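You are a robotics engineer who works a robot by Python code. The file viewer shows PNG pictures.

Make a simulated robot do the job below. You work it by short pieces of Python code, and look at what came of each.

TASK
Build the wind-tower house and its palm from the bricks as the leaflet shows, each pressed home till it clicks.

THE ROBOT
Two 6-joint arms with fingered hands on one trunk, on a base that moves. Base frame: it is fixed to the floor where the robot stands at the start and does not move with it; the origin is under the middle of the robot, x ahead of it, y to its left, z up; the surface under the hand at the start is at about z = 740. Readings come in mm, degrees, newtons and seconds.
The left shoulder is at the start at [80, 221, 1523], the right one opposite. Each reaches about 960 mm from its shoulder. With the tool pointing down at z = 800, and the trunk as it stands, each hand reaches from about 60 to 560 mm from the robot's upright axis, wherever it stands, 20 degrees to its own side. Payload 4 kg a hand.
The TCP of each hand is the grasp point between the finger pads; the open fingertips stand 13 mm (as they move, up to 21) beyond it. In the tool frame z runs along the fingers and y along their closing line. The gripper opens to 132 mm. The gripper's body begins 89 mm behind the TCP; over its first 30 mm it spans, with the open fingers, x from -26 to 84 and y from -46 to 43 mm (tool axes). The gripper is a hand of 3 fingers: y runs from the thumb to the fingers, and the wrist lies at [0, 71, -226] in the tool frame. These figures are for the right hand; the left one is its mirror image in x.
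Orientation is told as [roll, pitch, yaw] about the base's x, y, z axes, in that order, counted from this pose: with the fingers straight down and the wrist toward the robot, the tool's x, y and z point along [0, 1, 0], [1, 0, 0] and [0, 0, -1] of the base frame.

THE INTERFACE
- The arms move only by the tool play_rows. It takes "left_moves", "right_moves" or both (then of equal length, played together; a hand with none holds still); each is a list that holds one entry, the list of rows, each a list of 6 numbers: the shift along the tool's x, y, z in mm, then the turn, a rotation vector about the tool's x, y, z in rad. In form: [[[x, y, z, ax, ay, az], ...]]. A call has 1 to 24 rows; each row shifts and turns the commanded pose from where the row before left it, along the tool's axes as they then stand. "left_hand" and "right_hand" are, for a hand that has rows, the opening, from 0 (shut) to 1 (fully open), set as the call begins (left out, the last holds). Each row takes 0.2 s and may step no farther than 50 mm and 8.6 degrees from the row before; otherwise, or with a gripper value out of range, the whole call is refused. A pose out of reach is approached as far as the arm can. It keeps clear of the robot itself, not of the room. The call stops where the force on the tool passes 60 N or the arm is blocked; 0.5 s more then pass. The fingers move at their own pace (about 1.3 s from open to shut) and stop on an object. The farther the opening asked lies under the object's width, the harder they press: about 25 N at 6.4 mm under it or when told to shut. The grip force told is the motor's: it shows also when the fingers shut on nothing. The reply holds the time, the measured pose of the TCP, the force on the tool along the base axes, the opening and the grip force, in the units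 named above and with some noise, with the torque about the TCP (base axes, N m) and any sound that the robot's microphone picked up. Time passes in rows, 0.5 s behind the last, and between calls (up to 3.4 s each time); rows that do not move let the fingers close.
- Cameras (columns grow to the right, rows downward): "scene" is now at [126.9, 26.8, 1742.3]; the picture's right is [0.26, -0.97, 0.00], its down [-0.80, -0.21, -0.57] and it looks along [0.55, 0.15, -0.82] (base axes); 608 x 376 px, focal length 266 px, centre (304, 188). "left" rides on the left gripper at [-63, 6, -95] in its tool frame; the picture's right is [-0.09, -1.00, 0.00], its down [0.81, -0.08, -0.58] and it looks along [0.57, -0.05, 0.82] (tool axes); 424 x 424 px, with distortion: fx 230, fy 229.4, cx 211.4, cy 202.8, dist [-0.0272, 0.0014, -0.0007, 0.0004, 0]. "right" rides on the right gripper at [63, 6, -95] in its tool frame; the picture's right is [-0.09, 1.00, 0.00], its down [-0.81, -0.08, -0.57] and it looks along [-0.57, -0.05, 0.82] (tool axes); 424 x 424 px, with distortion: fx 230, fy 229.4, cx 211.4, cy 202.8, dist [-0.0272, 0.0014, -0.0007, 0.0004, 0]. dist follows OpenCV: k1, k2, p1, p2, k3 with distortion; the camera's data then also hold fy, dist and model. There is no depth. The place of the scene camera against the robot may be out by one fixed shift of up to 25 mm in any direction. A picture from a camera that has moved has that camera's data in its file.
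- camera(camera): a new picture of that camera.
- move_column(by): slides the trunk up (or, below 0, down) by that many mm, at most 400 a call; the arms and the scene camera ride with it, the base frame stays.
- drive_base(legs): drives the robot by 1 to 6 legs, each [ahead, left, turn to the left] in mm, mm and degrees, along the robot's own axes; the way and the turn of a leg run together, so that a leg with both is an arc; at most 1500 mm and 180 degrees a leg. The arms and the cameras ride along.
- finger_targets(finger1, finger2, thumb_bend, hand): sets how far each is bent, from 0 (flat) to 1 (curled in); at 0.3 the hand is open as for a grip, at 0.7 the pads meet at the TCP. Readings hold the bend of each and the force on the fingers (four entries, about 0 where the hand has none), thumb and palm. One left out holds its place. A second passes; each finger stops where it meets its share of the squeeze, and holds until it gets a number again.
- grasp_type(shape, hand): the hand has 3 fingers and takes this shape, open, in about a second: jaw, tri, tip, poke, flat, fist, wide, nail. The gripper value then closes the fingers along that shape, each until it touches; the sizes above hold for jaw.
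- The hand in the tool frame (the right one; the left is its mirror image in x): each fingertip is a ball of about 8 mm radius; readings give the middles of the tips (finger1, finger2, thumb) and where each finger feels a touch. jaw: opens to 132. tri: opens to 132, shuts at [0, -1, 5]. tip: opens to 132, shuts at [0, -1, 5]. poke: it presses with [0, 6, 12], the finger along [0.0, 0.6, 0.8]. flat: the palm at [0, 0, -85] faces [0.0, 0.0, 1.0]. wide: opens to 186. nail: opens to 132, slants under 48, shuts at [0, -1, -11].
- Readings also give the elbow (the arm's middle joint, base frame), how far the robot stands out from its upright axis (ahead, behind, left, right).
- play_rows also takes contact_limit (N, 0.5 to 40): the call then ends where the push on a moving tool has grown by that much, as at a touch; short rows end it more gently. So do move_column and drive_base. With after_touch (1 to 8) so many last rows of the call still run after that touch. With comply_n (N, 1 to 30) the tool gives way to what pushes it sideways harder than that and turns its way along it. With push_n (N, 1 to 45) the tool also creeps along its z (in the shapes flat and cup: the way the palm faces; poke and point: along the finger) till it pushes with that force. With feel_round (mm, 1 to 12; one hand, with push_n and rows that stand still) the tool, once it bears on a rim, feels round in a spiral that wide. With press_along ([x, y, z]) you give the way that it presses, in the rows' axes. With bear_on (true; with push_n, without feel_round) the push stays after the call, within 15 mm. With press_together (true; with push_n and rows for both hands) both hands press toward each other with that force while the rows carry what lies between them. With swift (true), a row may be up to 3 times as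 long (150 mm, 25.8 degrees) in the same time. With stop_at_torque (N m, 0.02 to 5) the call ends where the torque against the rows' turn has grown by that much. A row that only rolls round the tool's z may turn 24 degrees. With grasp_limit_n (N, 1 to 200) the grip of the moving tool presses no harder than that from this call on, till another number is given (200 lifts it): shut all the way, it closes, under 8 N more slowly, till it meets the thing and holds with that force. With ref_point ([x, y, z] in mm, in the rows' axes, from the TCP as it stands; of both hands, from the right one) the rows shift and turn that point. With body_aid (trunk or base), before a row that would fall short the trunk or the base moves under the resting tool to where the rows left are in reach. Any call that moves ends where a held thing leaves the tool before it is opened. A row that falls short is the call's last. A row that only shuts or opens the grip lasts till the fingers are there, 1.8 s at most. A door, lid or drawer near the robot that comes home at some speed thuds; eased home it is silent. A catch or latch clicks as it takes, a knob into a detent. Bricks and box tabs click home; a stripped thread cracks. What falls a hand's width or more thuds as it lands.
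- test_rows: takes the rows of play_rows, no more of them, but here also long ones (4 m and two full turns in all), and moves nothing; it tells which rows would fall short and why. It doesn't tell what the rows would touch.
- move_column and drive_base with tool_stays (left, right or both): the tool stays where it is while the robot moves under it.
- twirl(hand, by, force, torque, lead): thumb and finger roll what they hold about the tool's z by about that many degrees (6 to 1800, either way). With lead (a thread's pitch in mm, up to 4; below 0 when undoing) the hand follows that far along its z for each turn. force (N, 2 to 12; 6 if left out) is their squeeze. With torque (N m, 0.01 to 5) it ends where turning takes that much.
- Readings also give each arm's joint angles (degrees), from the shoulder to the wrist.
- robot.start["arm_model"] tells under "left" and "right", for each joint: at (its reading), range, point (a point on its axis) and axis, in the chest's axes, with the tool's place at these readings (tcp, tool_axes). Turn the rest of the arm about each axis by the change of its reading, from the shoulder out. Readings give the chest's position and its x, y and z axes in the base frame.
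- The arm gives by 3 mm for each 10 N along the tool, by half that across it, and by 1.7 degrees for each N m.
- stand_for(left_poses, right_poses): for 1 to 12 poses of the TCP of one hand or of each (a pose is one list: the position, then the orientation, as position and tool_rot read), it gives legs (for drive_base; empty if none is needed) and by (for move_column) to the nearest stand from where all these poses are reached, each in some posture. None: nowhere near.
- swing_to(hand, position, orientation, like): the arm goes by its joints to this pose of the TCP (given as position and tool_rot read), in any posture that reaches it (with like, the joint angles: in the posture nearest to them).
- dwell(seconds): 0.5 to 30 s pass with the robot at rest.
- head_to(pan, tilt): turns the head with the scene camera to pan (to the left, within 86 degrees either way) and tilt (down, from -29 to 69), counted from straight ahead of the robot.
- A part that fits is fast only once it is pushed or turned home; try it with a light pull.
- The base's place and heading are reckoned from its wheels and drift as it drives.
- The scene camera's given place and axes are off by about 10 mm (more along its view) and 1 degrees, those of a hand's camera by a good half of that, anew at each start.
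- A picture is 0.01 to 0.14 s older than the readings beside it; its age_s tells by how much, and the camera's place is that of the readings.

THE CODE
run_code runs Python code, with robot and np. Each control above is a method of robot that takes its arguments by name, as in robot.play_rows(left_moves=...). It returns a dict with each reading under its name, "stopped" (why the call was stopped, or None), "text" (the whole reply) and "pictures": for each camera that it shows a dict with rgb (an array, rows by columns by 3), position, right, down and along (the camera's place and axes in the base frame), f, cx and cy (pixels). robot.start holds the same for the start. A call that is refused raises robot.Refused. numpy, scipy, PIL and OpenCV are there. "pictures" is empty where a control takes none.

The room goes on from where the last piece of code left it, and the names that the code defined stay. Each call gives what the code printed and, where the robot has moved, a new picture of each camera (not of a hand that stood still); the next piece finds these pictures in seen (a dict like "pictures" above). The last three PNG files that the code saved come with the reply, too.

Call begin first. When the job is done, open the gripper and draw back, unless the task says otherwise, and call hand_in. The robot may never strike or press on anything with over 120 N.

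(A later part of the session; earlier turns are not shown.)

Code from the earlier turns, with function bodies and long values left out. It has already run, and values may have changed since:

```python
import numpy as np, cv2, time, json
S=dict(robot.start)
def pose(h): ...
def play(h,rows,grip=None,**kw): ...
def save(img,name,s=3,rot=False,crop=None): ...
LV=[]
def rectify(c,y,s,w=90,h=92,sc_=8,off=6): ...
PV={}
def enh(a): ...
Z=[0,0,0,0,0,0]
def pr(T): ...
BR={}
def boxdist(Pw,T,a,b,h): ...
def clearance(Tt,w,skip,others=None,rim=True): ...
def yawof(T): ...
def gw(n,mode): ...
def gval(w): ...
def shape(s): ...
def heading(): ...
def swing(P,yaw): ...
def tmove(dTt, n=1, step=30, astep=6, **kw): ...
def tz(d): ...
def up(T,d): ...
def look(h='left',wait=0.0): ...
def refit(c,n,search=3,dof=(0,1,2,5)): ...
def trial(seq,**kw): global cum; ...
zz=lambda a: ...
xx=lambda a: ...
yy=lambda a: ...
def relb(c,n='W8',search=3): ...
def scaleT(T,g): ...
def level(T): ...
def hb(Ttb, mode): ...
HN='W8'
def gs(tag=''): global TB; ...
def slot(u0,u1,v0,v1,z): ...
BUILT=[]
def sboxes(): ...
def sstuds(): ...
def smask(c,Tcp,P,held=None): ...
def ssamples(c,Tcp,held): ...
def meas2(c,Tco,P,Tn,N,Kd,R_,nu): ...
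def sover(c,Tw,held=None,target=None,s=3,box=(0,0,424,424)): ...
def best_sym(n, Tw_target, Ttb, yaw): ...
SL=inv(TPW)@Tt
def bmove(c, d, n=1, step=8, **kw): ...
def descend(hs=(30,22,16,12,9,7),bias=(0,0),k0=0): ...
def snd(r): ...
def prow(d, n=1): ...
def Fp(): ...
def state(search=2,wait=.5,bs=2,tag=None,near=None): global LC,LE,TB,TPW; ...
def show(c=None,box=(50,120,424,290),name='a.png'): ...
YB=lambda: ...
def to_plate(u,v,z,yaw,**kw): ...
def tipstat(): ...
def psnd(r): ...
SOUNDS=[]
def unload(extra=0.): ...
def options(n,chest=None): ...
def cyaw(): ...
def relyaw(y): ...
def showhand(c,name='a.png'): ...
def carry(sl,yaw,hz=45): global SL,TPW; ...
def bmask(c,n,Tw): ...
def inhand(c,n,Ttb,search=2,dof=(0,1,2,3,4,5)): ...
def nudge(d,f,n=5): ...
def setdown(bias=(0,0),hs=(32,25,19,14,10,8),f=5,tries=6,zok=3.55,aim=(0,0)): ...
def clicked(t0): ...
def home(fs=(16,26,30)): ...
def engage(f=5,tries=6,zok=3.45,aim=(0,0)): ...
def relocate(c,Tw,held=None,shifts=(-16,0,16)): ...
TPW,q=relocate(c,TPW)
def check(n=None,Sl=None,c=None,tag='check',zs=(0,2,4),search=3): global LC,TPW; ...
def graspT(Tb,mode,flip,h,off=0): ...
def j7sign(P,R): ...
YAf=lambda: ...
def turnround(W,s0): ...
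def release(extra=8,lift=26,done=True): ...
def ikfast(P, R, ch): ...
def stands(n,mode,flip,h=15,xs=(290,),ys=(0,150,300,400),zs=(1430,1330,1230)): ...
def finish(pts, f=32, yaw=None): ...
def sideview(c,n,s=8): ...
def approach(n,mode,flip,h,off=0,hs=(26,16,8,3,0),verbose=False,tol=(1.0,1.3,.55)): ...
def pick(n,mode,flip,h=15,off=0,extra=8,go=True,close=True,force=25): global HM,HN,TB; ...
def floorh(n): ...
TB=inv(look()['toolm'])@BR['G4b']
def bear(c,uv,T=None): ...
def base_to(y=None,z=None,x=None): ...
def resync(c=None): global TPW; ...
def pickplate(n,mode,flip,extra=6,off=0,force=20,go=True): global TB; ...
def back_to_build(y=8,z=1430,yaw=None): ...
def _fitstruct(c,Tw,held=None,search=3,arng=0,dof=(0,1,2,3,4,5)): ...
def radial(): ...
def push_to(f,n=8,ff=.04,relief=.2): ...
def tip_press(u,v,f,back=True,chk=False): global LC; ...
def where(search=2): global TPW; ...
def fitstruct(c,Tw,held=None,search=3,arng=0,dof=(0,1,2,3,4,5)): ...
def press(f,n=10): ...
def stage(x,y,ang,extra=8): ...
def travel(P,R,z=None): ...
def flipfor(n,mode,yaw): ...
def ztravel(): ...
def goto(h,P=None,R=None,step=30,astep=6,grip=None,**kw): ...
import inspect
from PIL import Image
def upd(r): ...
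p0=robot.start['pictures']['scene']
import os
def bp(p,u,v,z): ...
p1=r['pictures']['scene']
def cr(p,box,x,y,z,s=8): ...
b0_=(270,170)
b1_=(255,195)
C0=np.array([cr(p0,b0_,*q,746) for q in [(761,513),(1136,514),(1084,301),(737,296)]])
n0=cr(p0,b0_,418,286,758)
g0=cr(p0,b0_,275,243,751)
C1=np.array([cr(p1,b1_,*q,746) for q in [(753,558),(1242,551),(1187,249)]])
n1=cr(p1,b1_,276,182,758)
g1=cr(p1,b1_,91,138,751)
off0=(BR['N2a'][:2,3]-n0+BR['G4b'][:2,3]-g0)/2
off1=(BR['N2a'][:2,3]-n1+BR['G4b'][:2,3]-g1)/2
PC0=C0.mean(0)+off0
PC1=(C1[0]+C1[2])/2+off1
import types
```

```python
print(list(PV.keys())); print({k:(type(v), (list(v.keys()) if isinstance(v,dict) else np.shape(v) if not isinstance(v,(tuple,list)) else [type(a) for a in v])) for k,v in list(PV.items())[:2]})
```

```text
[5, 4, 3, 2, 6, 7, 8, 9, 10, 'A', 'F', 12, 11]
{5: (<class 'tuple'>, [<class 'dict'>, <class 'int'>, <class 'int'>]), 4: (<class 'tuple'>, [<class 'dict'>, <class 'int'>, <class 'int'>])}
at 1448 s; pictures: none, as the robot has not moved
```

```python
def pan_(k,w=90): 
    c_,y_,s_=PV[k]; return enh(rectify(c_,y_,s_,w=w,h=92,sc_=7))
Image.fromarray(np.vstack([np.hstack([pan_(7),pan_(8)]),np.hstack([pan_(9),pan_(10)])])).save('a.png')
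Image.fromarray(np.vstack([np.hstack([pan_(11),pan_(12)]),np.hstack([pan_('F'),pan_('A')])])).save('b.png')
```

```text
at 1448 s; pictures: a.png, b.png
```

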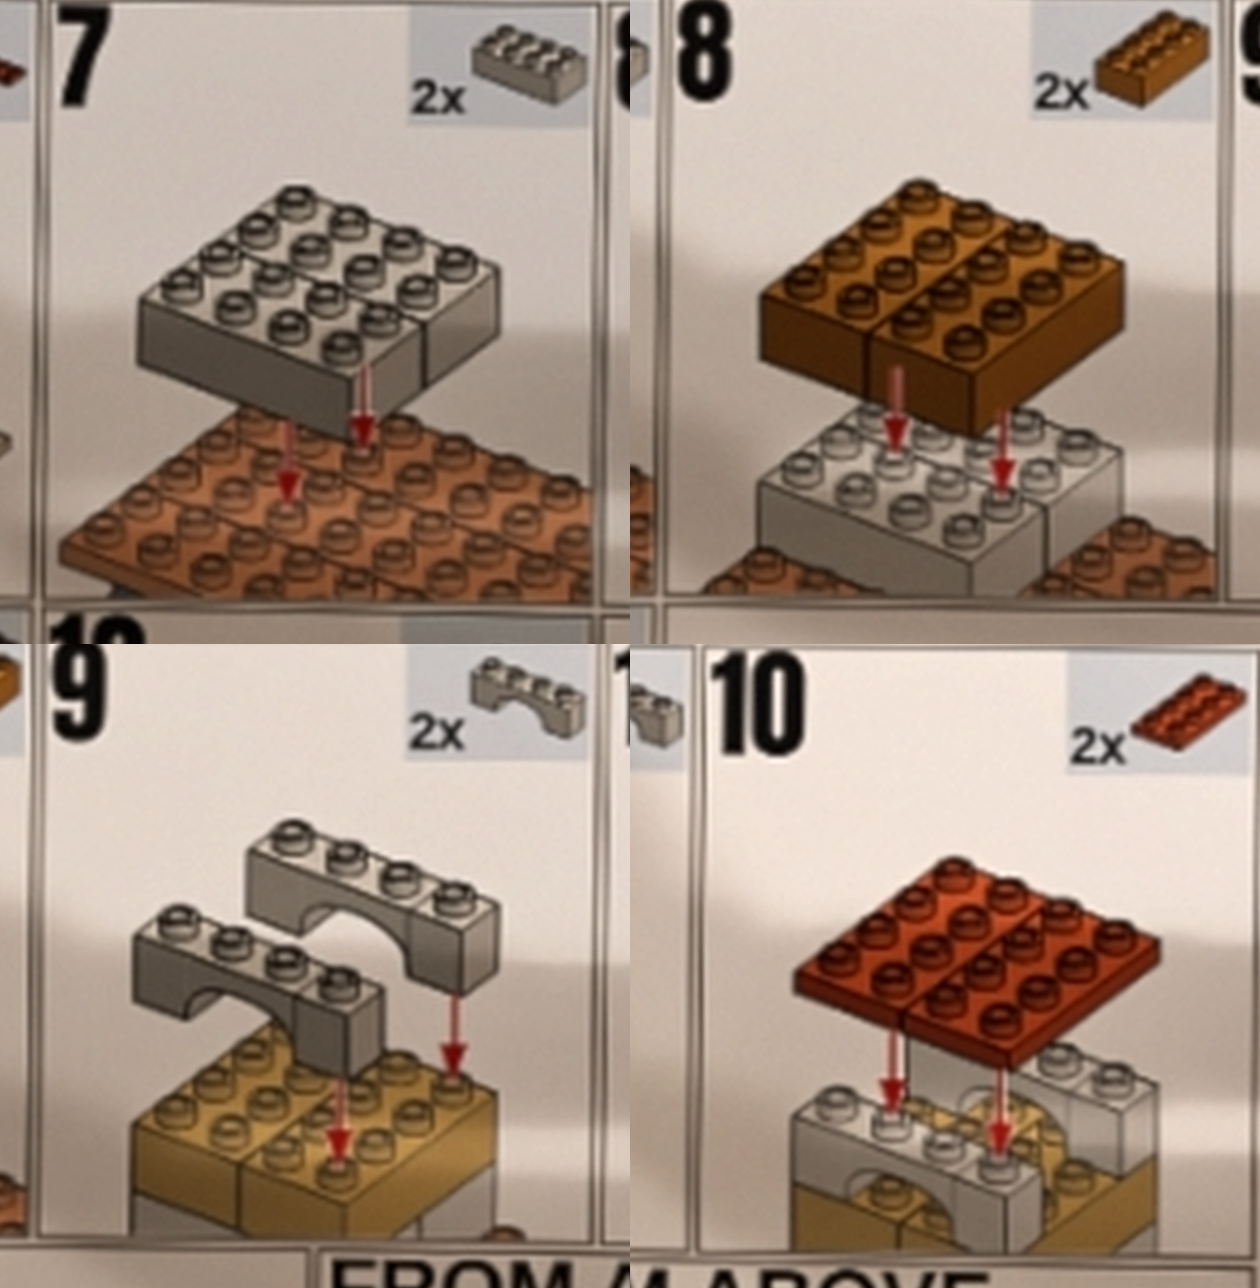

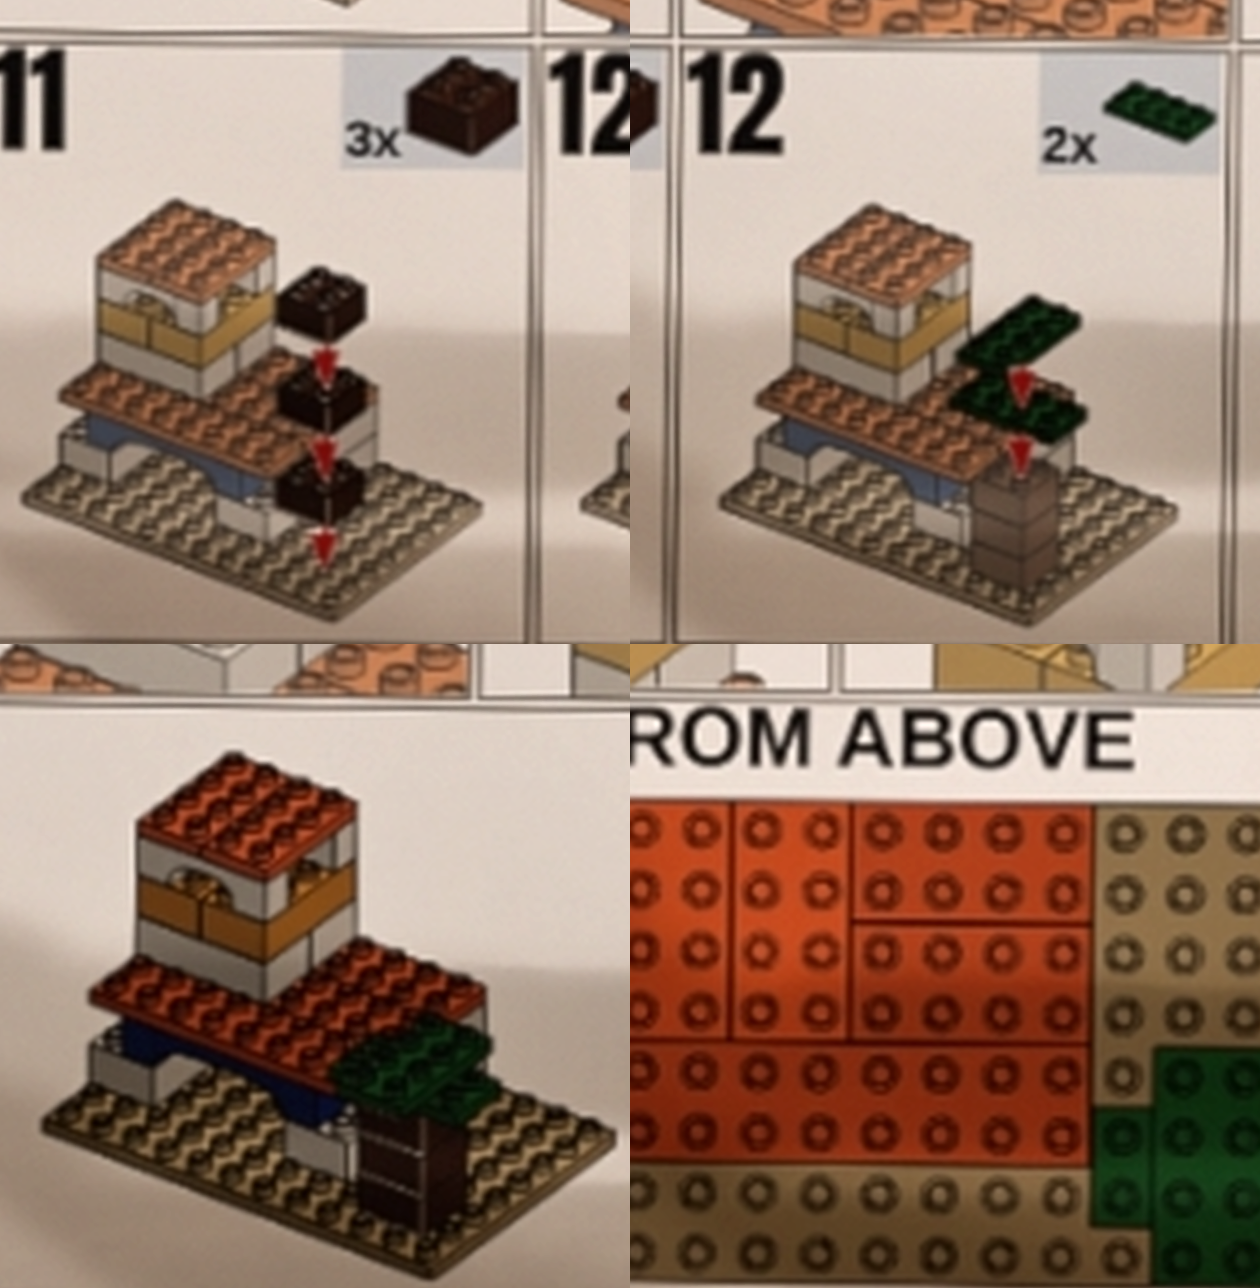

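```python
P,R=pose('left'); goto('left',[P[0],P[1],875],R,step=20)
goto('left',[770,190,880],[0,0,125]); goto('left',[860,300,870],[0,0,140])
ROLL=3.3
stands('Y4a','w',0,xs=(290,),ys=(0,80,150),zs=(1380,1330,1280,1230))
stands('Y4b','e',1,xs=(290,),ys=(0,80,150),zs=(1380,1330,1280,1230))
stands('Y4b','e',0,xs=(290,),ys=(0,80,150),zs=(1380,1330,1280,1230))
resync(); print(S['robot x, y, heading'])
```

```text
Y4a w 0 157 (5.1, 'N2c') [(31, 290, 0, 1230, 135), (26, 290, 80, 1280, 140), (24, 290, 80, 1230, 144), (24, 290, 0, 1280, 128)]
Y4b e 1 110 (72.3, 'rim') [(31, 290, 80, 1330, 102), (30, 290, 150, 1330, 107), (29, 290, 150, 1280, 114), (28, 290, 0, 1330, 96)]
Y4b e 0 -70 (70.9, 'rim') [(-2, 290, 0, 1230, -70), (-4, 290, 80, 1230, -62)]
resync 3 [ 0.8 -1.1] [0.3 0.3]
[290.4, 1.5, -1.4]
at 1454 s; pictures: scene, left
```

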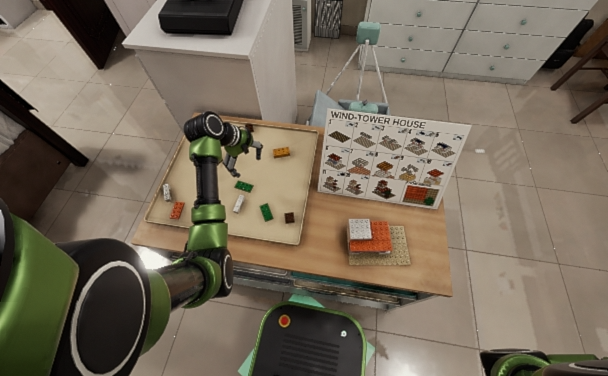

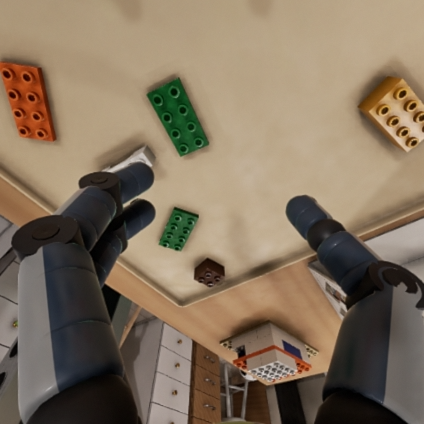

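```python
goto('left',[930,340,860],[0,0,145])
base_to(z=1255)
ROLL=3.3
c=pick('Y4a','w',0,h=15,extra=4)
```

```text
base [290.5, 1.5, -1.4] [292.0, 3.0, 1257.5] hand [929.7, 340.9, 858.4] [19.0, 28.0, 0.0, 94.0, 31.0, -93.0, 137.0] elbow [571.7, 289.5, 940.2]
Y4a [1045.21  390.38  763.79] 157 [(5.1, 'N2c'), (42.2, 'rim')]
  at grasp [ 0.12 -0.25  0.09 -0.   -0.08  0.19] 0.77
  shut [ 0.47 -0.02 18.65  4.73  0.42  0.05] 0.77 w 28.0 gf 24.7 ff [12.6, 12.5, 0.1, 0.0, 25.2, 0.0] [ 21.6   4.7  21.9   4.8 -20.5   3.2] touch [[-12.0, 17.2, 4.9], [12.4, 17.1, 5.3], [-0.2, -15.0, 3.9]] F [1.4, 0.6, 0.2]
  lifted [ 0.25  0.07 18.45  4.57  0.22  0.02] 0.76 w 28.0 gf 24.5 ff [12.6, 12.5, 0.0, 0.0, 25.2, 0.1] [ 21.6   4.7  21.9   4.8 -20.5   3.2] touch [[-12.2, 16.5, 6.0], [12.3, 16.8, 4.8], [0.3, -14.8, 4.6]] F [-1.3, 0.3, -0.9]
at 1473 s; pictures: scene, right, left
```

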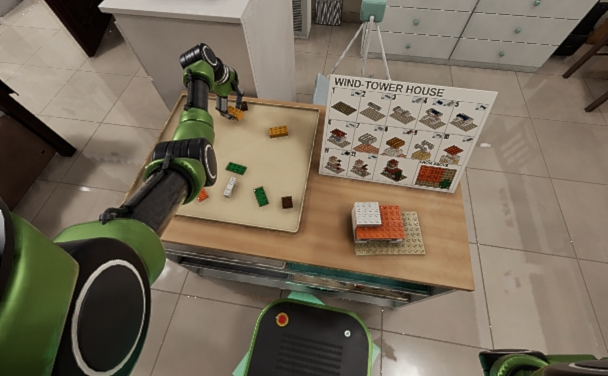

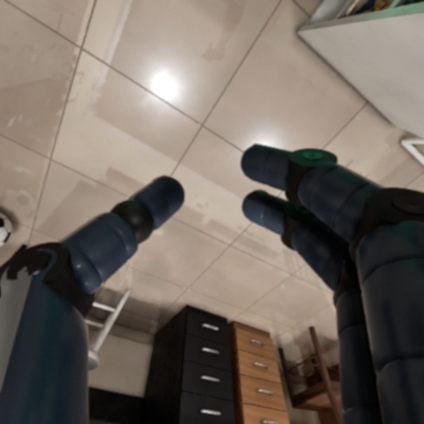

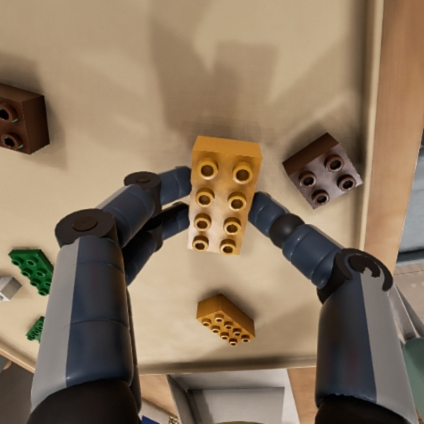

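```python
Tn,q=refit(c,'N2c',search=4); print(pr(Tn),q,pr(BR['N2c']))
if q['inl']>.6: BR['N2c']=Tn
P,R=pose('left'); goto('left',[P[0]-10,P[1],830],R,step=20)
goto('left',[885,300,870],[0,0,140]); base_to(z=1430)
c=carry(slot(0,2,4,8,64),YB(),hz=38)
Image.fromarray(sover(c,TPW,(HN,TB),(HN,SL),box=(100,50,424,290))).save('a.png')
```

```text
[1105.29  380.95  744.2     0.      0.     24.8 ] {'n': 206, 'N': 240, 'mad': 0.18, 'inl': 0.77, 'nu': [-0.15, -0.09, 0.02]} [1105.65  378.93  744.4     0.      0.     24.62]
base [290.4, 1.5, -1.4] [291.9, 4.7, 1427.7] hand [881.7, 300.9, 869.6] [16.0, 14.0, 0.0, 86.0, 33.0, -77.0, 124.0] elbow [496.0, 257.2, 1074.0]
left P [717.4, -76.5, 865.4] rot [-0.1, -4.5, 99.5] F [0.2, 0.1, 0.3] w 28.1 gf 25.0 q [-35, 5, 0, 98, 24, -77, 136] stop None
  over [ 0.28 -0.28 18.7   2.4   0.39  0.21] 0.87 w 28.1 gf 25.0 ff [12.0, 12.0, 0.0, 0.1, 24.0, 0.1] [ 20.9   5.1  20.7   5.3 -20.9   3.3] touch [[-11.9, 16.3, 3.9], [12.9, 16.6, 3.5], [-0.2, -15.8, 3.5]] F [0.2, 0.1, 0.3]
  plate [619.2  -76.31 745.5    0.01   0.08 -80.48] {'studs': 34, 'mad': 0.24, 'inl': 0.75} moved [-0.5  0.   0.3 -0.   0.1  0. ]
at 1484 s; pictures: scene, right, left, a.png
```

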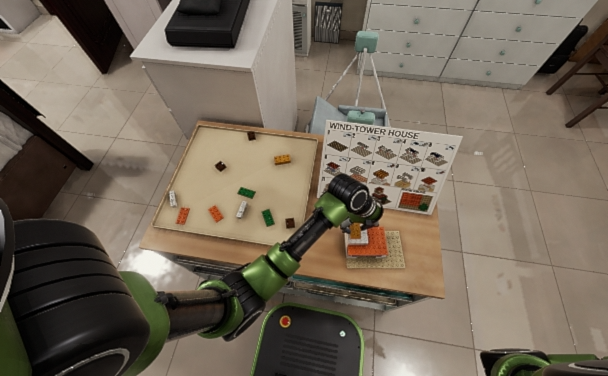

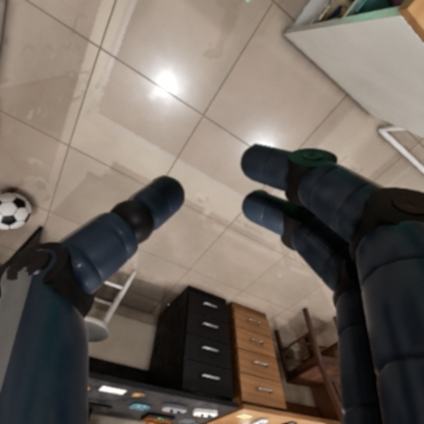

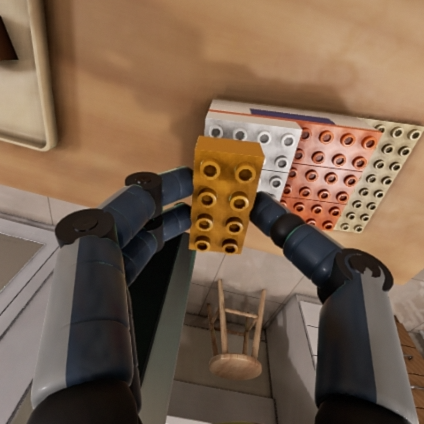

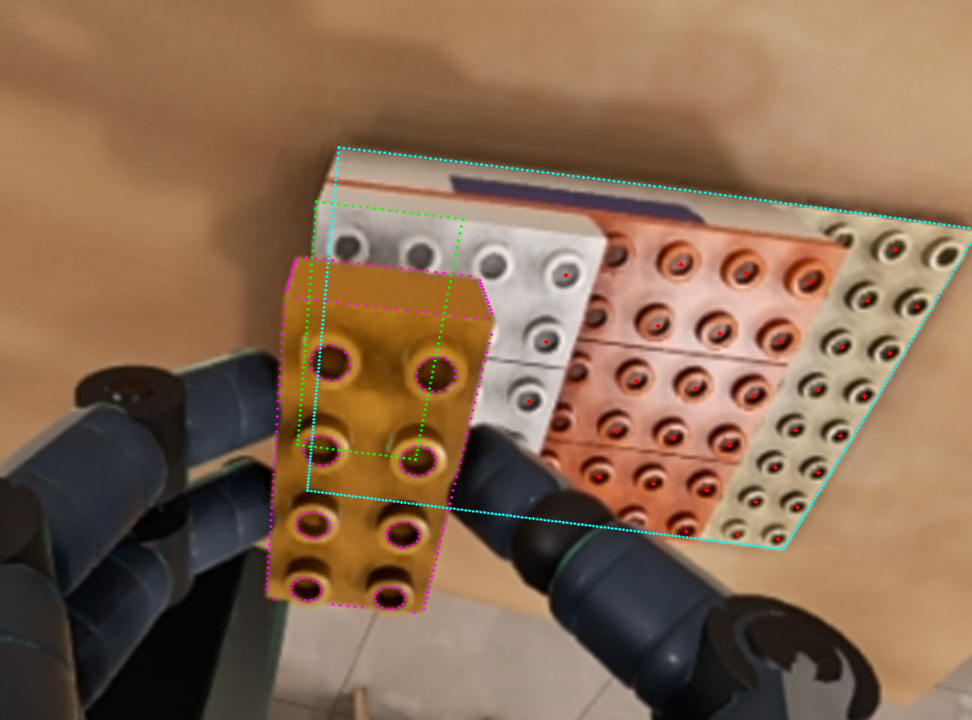

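```python
okk=setdown(bias=(0,0),hs=(26,20,15,11,9,8),aim=(0,-.2)); print(okk); show(box=(100,80,424,280))
```

```text
None err [ 0.3  -0.02 37.15 -0.25  2.   -0.2 ] hand [ 0.25 -0.29 18.67  2.43  0.36  0.19] 0.86 34 0.75 Fp [-0.2  0.1  0.2]
  26 err [-0.61  0.72 27.48  0.19  0.09 -0.2 ] hand [ 0.16 -0.29 18.59  2.43  0.28  0.18] 0.85 31 0.77 Fp [ 0.  -0.1 -0.1]
  20 err [-0.43  0.93 19.32  0.13  0.08 -0.16] hand [ 0.2  -0.32 18.64  2.46  0.31  0.17] 0.85 31 0.77 Fp [ 0.  -0.2 -0.3]
  15 err [-0.41  0.14 16.45  0.07  0.06 -0.19] hand [ 0.28 -0.31 18.69  2.44  0.38  0.19] 0.86 30 0.76 Fp [-0.2  0.1 -0.3]
  11 err [-0.42 -0.35 11.82  0.08  0.07  0.33] hand [ 0.23 -0.34 18.66  2.51  0.35  0.17] 0.87 29 0.77 Fp [-0.1 -0.  -0.2]
  9 err [-0.29  0.03  9.48  0.09  0.01  0.33] hand [ 0.21 -0.37 18.65  2.56  0.32  0.17] 0.87 23 0.75 Fp [ 0.3  0.3 -0.3]
  end 8 err [-0.1  -0.33  7.74  0.11 -0.43 -0.18] hand [ 0.18 -0.38 18.63  2.58  0.27  0.17] 0.88 23 0.78 Fp [ 0.1 -0.2 -0.1]
  low err [-0.26  0.1   6.31  0.09  0.11 -0.15] hand [ 0.18 -0.37 18.63  2.55  0.27  0.16] 0.88 22 0.76 Fp [ 0.2 -0.   0. ]
  touch err [-0.13 -0.22  3.01 -0.11  0.47 -0.13] hand [-0.03 -0.24 17.97  2.19  0.49  0.16] 0.83 20 0.75 Fp [-1.1  0.1  4.2]
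True
at 1496 s; pictures: scene, left, a.png
```

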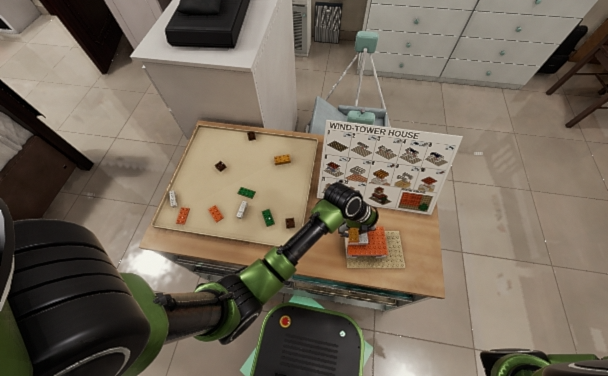

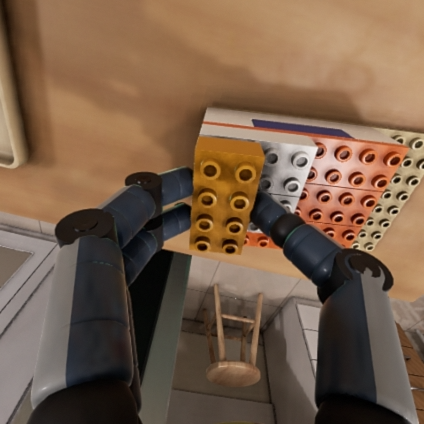

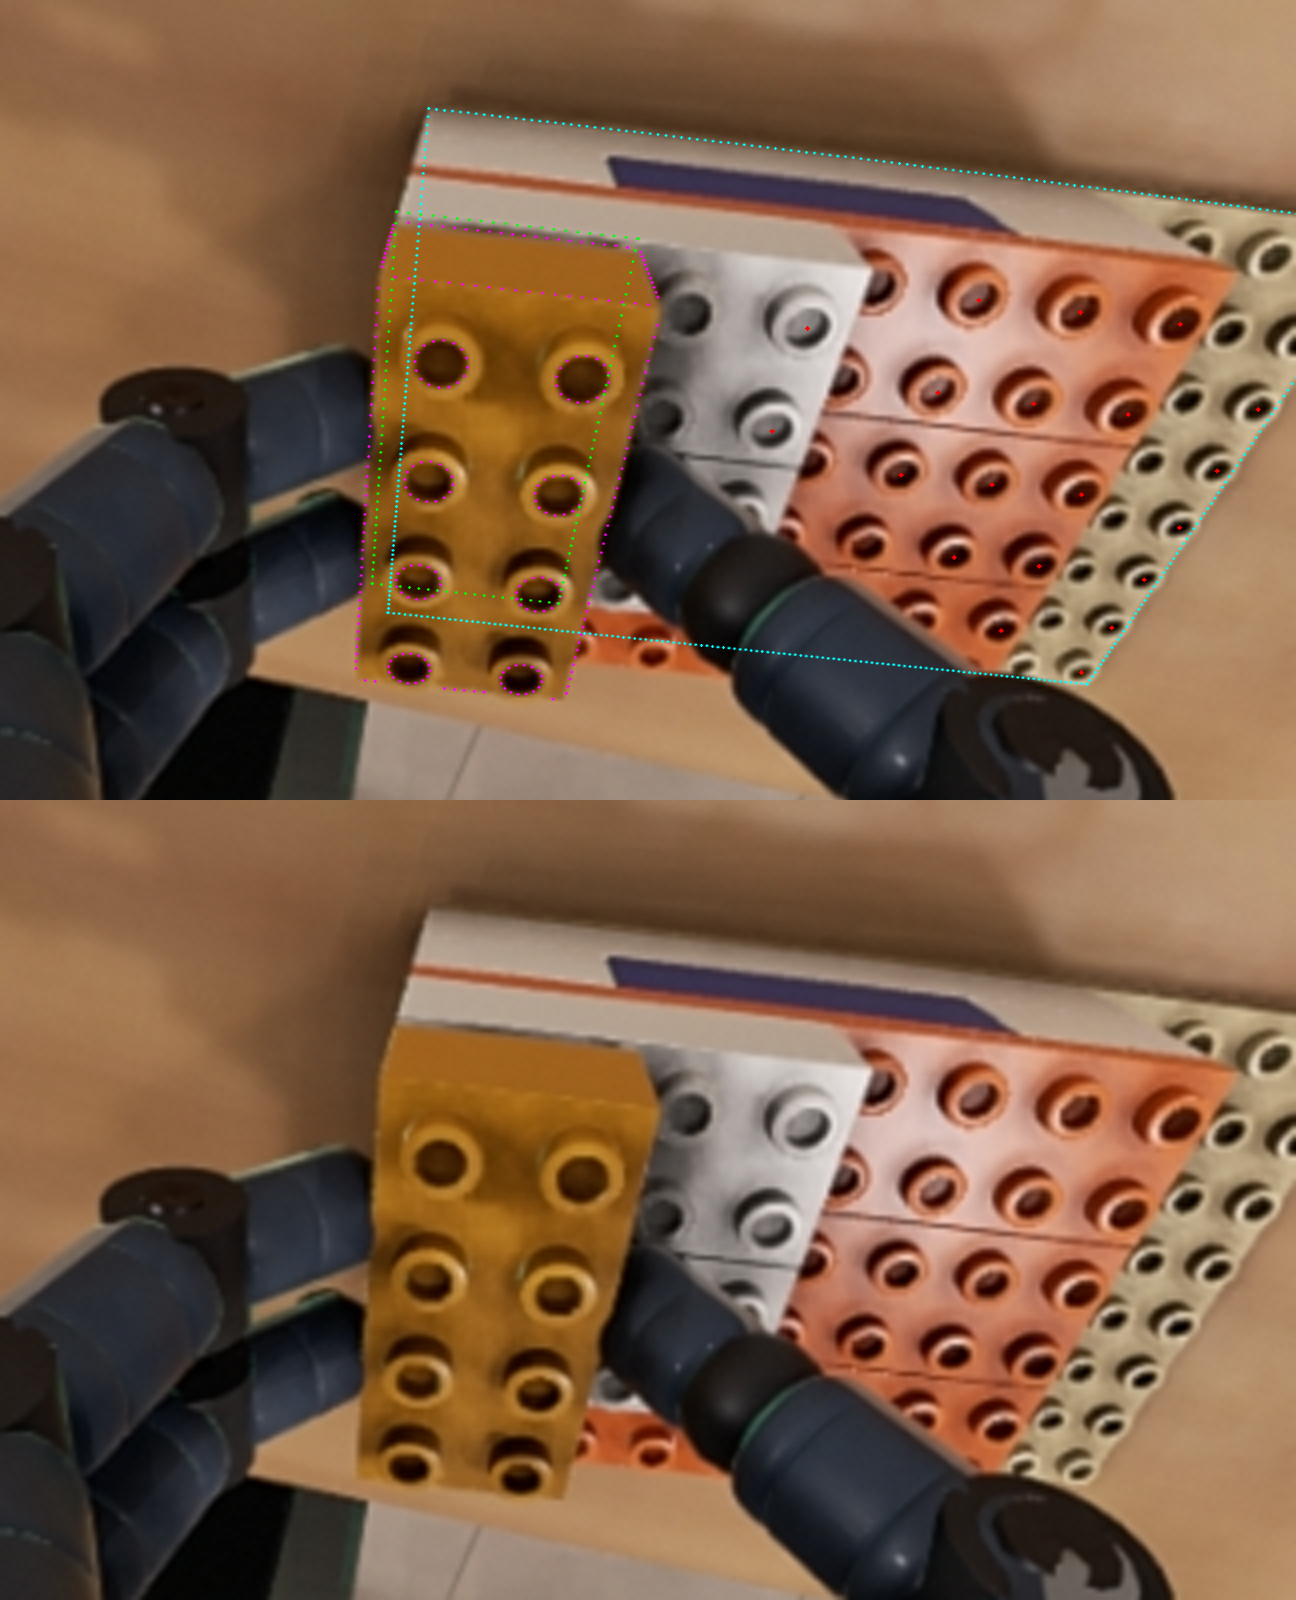

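```python
ok=home(); print(ok)
c=release(done=ok); show(box=(100,80,424,280))
```

```text
16N err [-0.07 -0.07  2.83 -0.05  0.47 -0.13] hand [-0.09 -0.16 17.05  1.99  0.55  0.23] 0.84 20 0.75 Fp [-2.4 -1.2 16.4]
  26N err [ 0.08  0.17  2.17 -0.15 -3.96 -0.02] hand [-0.21  0.42 15.44  5.98  0.73  0.19] 0.84 20 0.74 Fp [ 0.6 -1.5 25.4]
  30N err [ 0.11 -0.16  1.31 -0.17 -5.28  0.05] hand [ 0.11  1.09 15.14  7.24  0.82  0.25] 0.85 20 0.74 Fp [-0.5 -0.9 30.8]
False
check Y4a [ 0.11  0.    1.35 -0.02 -5.29  0.06] 0.83 410 31 0.76
  plate moved [-1.9 -2.1 -0.  -0.   0.   0.4]
at 1511 s; pictures: scene, left, a.png
```

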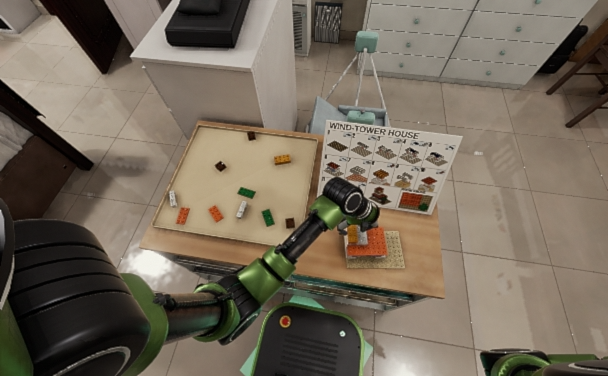

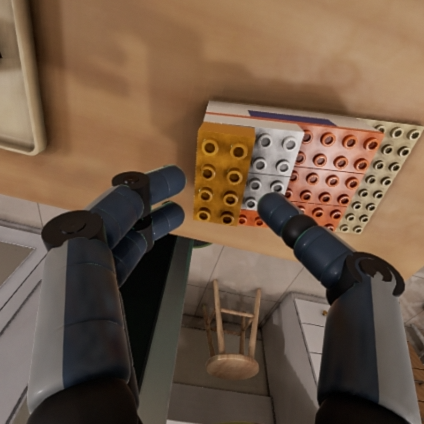

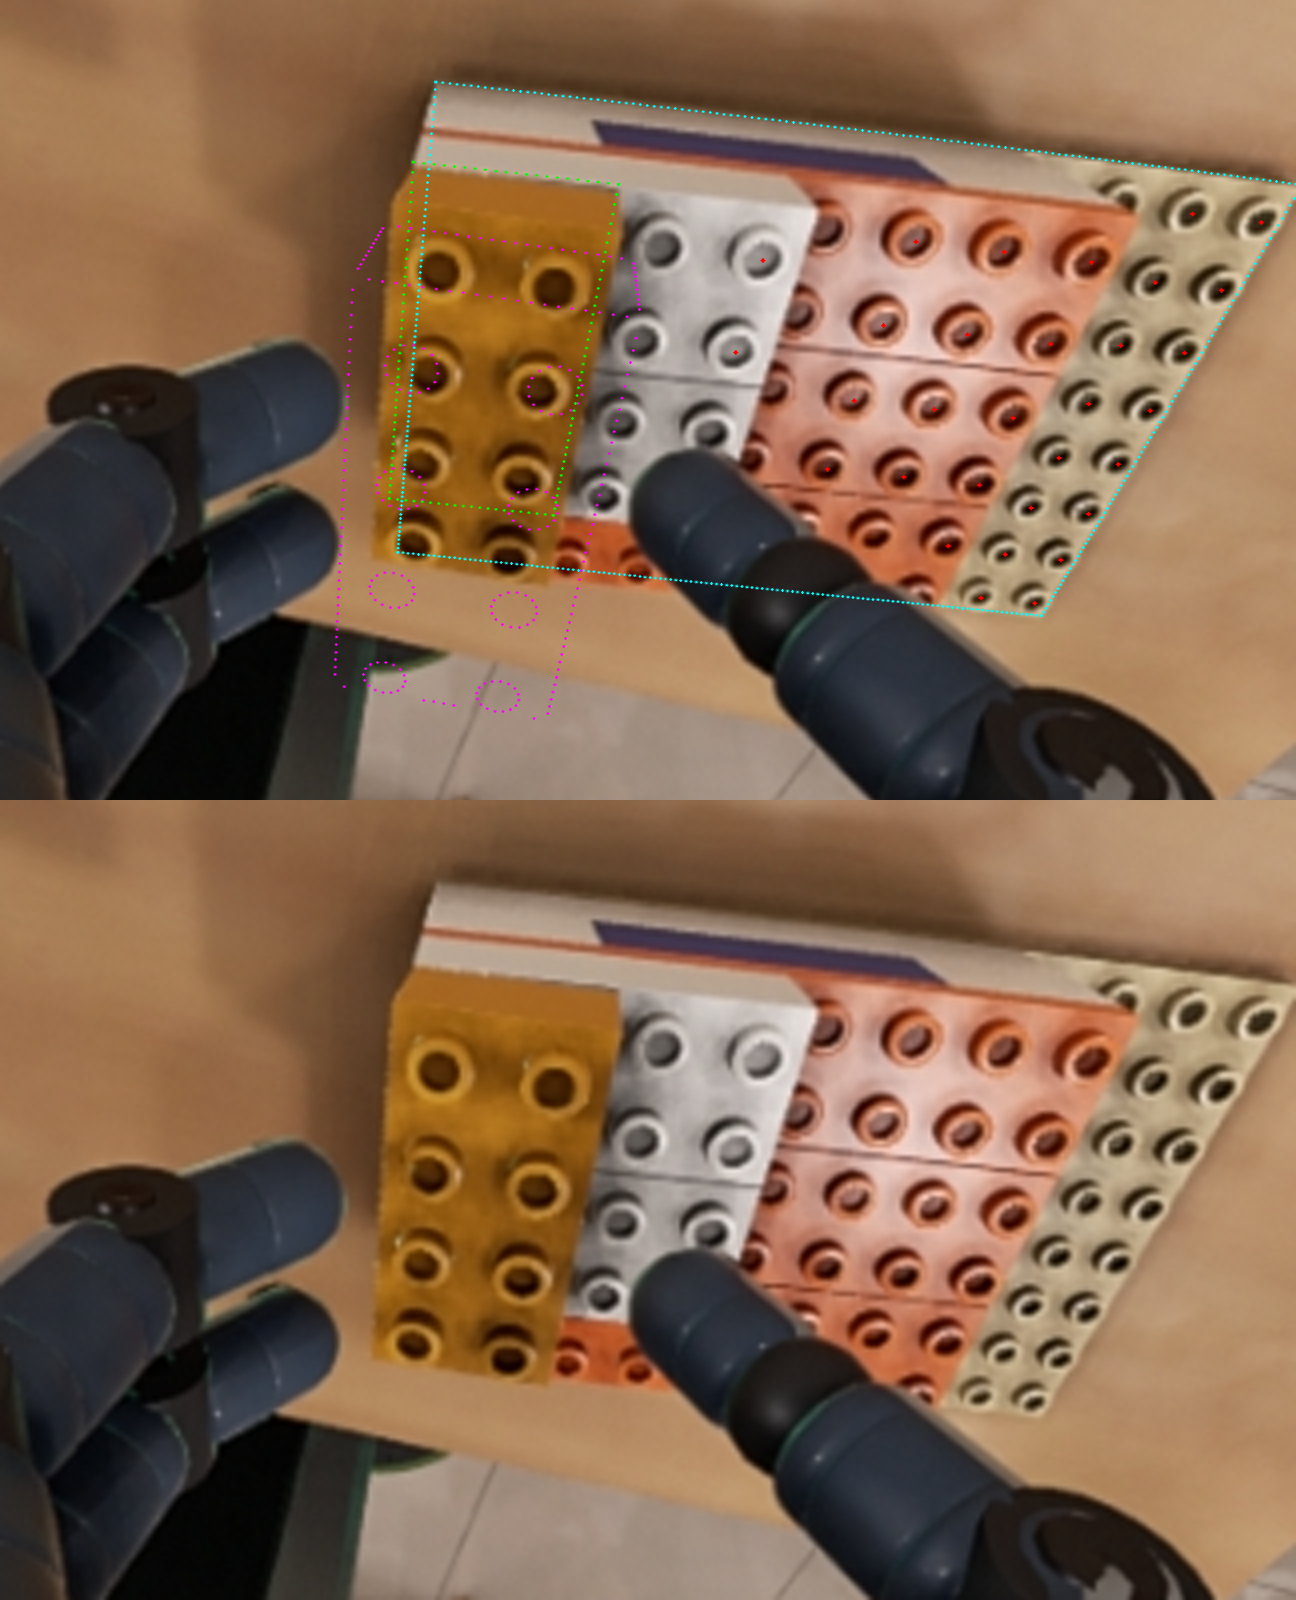

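```python
ok=finish([(20,96),(18,96)],f=32); print(ok)
play('left',[Z]*6,grip=gval(44)); e,c=check(zs=(0,2)); show(box=(100,80,424,280))
if ok: BUILT.append((HN,SL.copy()))
```

```text
press 20 96 [[-0.5, -1.0, 11.9], [-4.7, -1.6, 23.5], [-7.4, -0.1, 31.6], [-6.4, -0.2, 31.4]] [0.0, 0.0] 0.0 tcp [17.7 96.  96.5]
press 18 96 [[-3.5, -0.2, 12.9], [-4.3, 0.4, 23.7], [-4.5, -0.2, 31.0], [-4.2, -0.6, 31.6]] [31.2, 0.0] 0.1 tcp [16.1 96.6 95.1]
False
check Y4a [-0.09 -0.86 -0.78 -0.74  1.22 -0.08] 0.88 368 31 0.78
at 1545 s; pictures: scene, left, a.png
```

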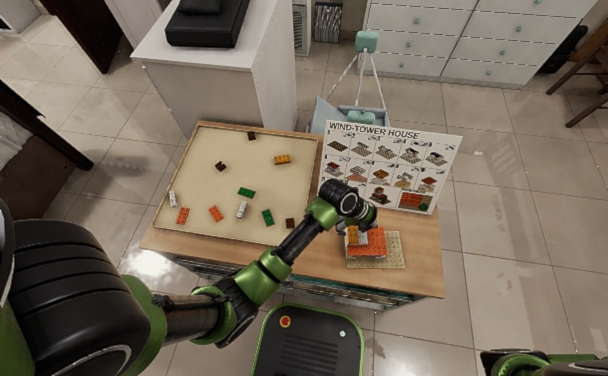

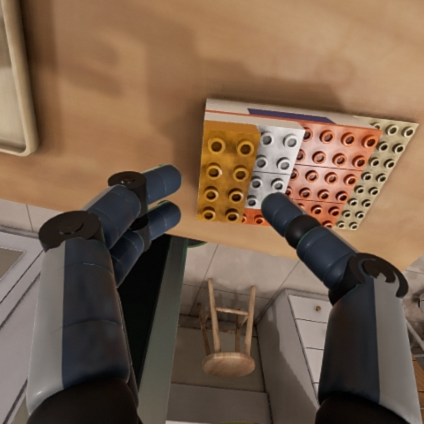

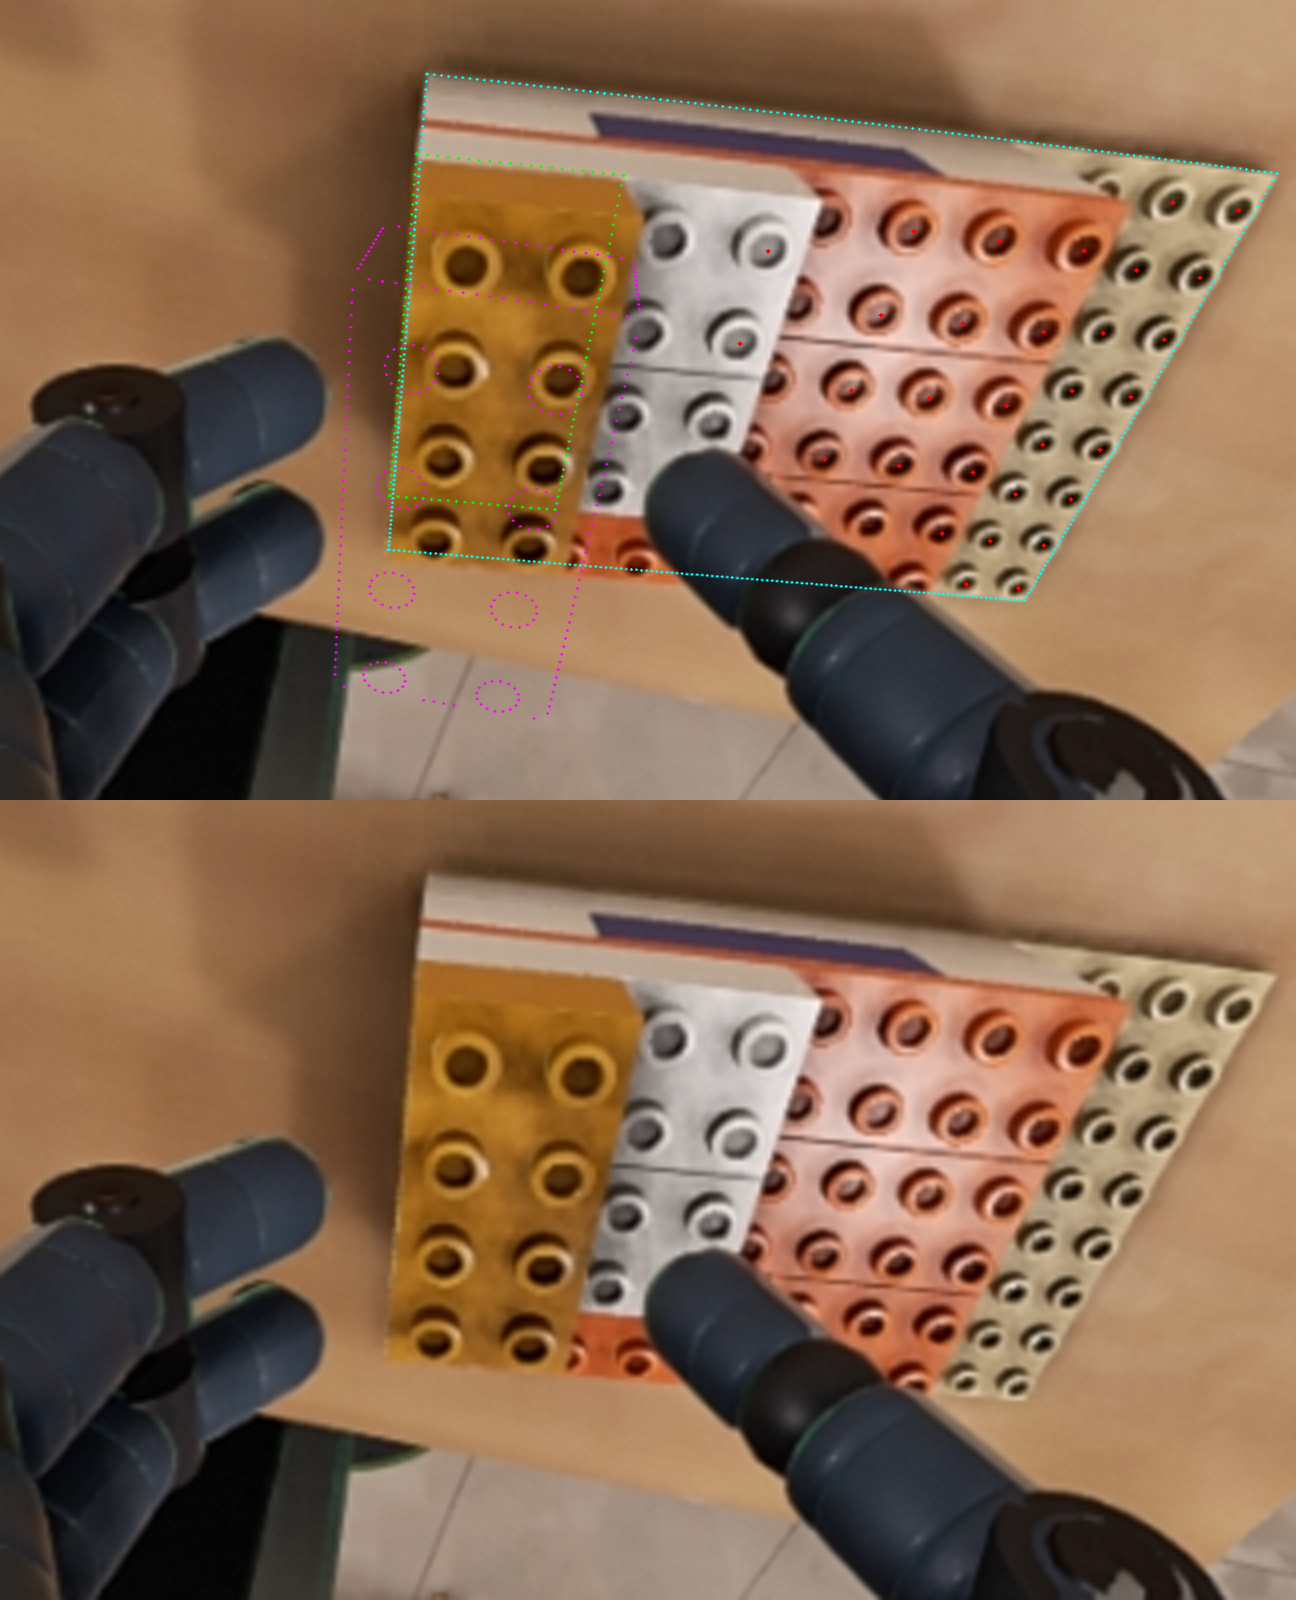

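```python
print(SOUNDS[-5:])
for k in range(3):
    e,c=check(zs=(0,1))
save(c['rgb'],'a.png',10,crop=(180,90,320,240))
```

```text
[(1349.8, 'stops so far: 1'), (1351.0, 'stops so far: 1'), (1352.1, 'stops so far: 1'), (1418.3, 'left hand out of reach, approached as far as the arm can: row 5 (row 5: joint 5 at its end (1 is at the shoulder); short by 20.0 mm and 0.0 degrees)'), (1440.8, 'heard: click')]
check Y4a [-0.08 -0.83 -0.76 -0.72  1.21 -0.08] 0.88 368 31 0.79
check Y4a [-0.08 -0.82 -0.73 -0.67  1.18 -0.07] 0.86 368 31 0.78
check Y4a [-0.09 -0.82 -0.71 -0.66  1.2  -0.06] 0.88 368 31 0.78
at 1547 s; pictures: scene, a.png
```

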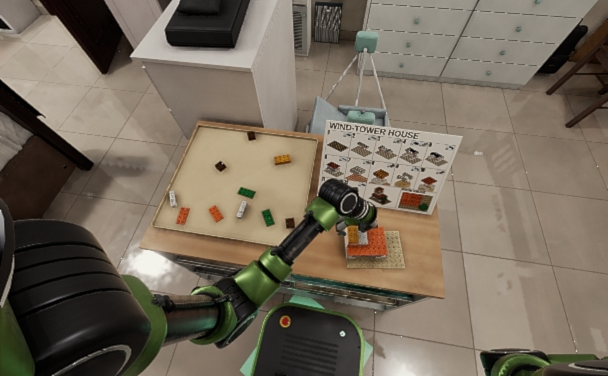

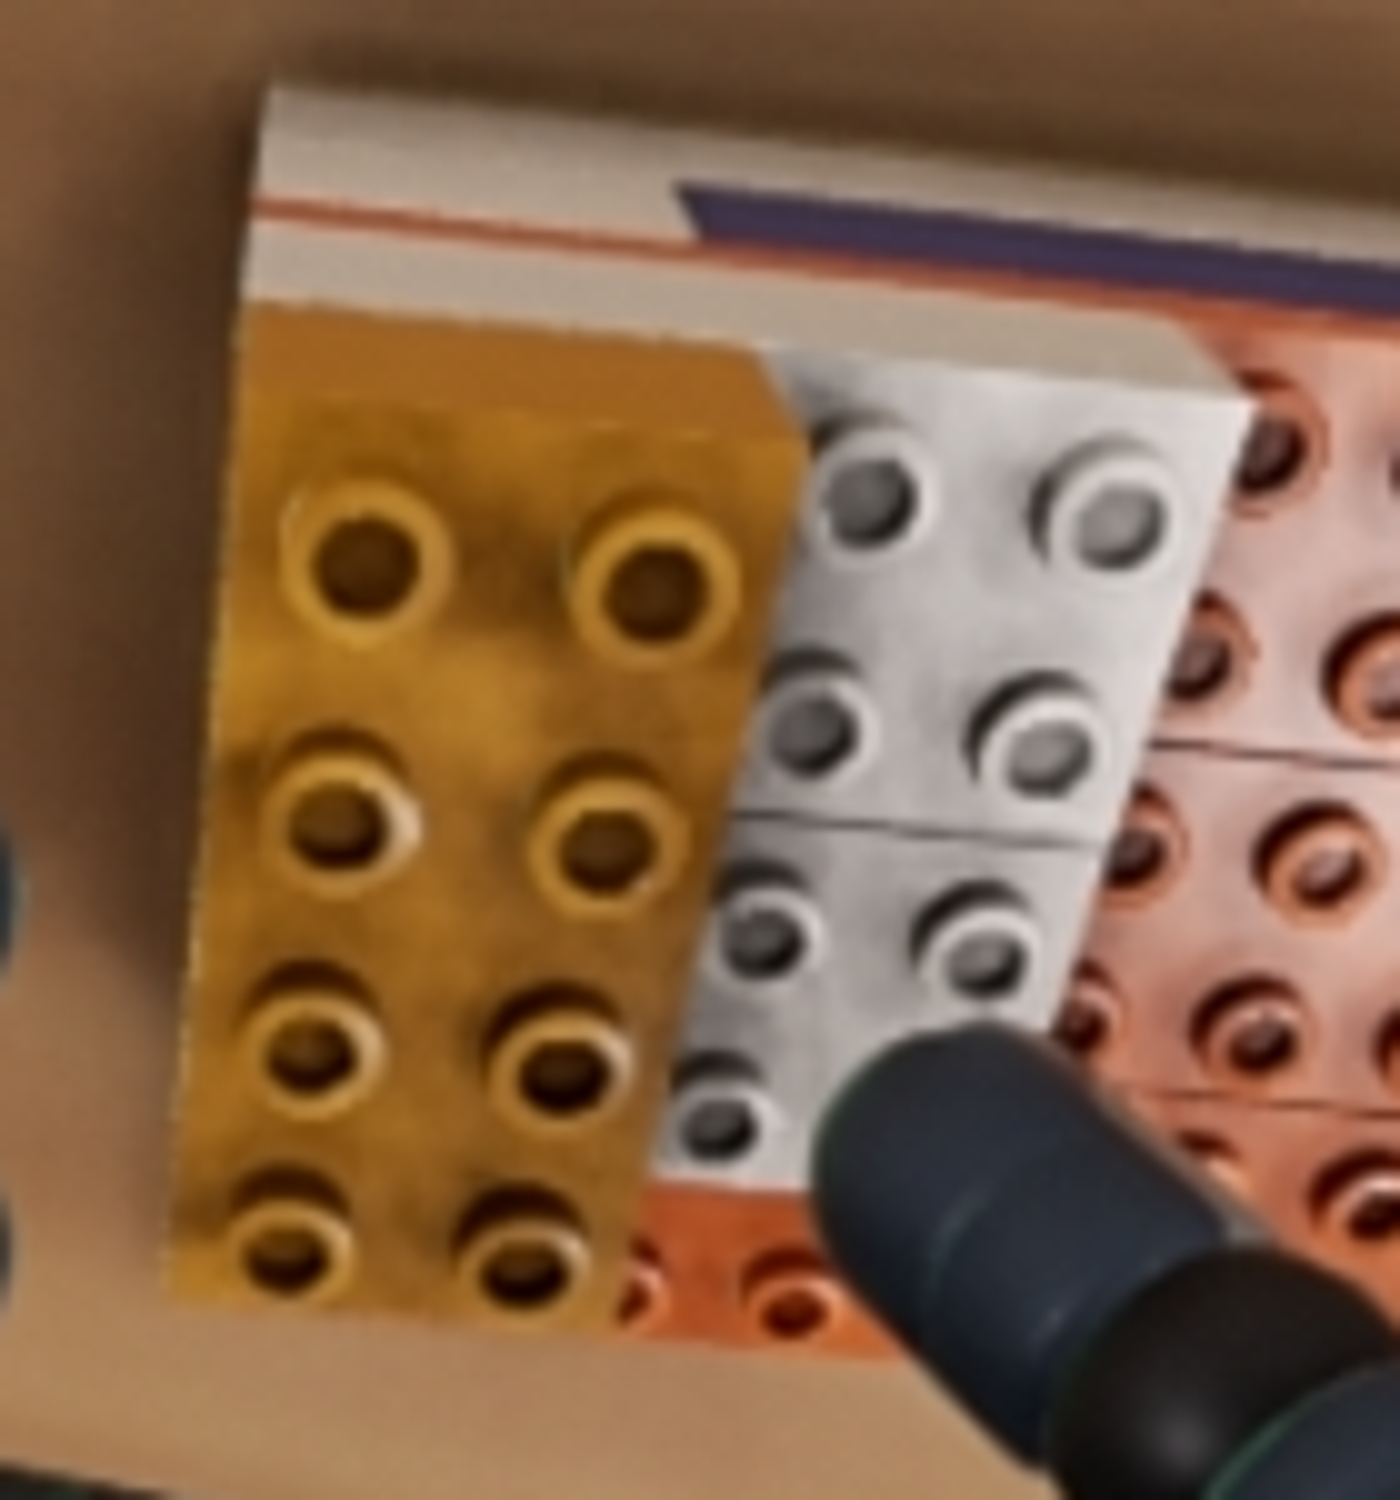

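```python
ok=finish([(17,83),(17,109)],f=32); print(ok)
play('left',[Z]*6,grip=gval(44)); e,c=check(zs=(0,1)); 
if ok: BUILT.append((HN,SL.copy()))
```

```text
>> 1560.1 heard: click
press 17 83 [[-0.6, -0.3, 12.3], [-4.4, 0.8, 24.0]] [0.1, 0.0] 0.0 tcp [17.2 84.9 96.2]
True
check Y4a [-0.06 -0.66 -0.71 -0.5   0.67 -0.03] 0.87 412 34 0.77
at 1564 s; pictures: scene, left
```

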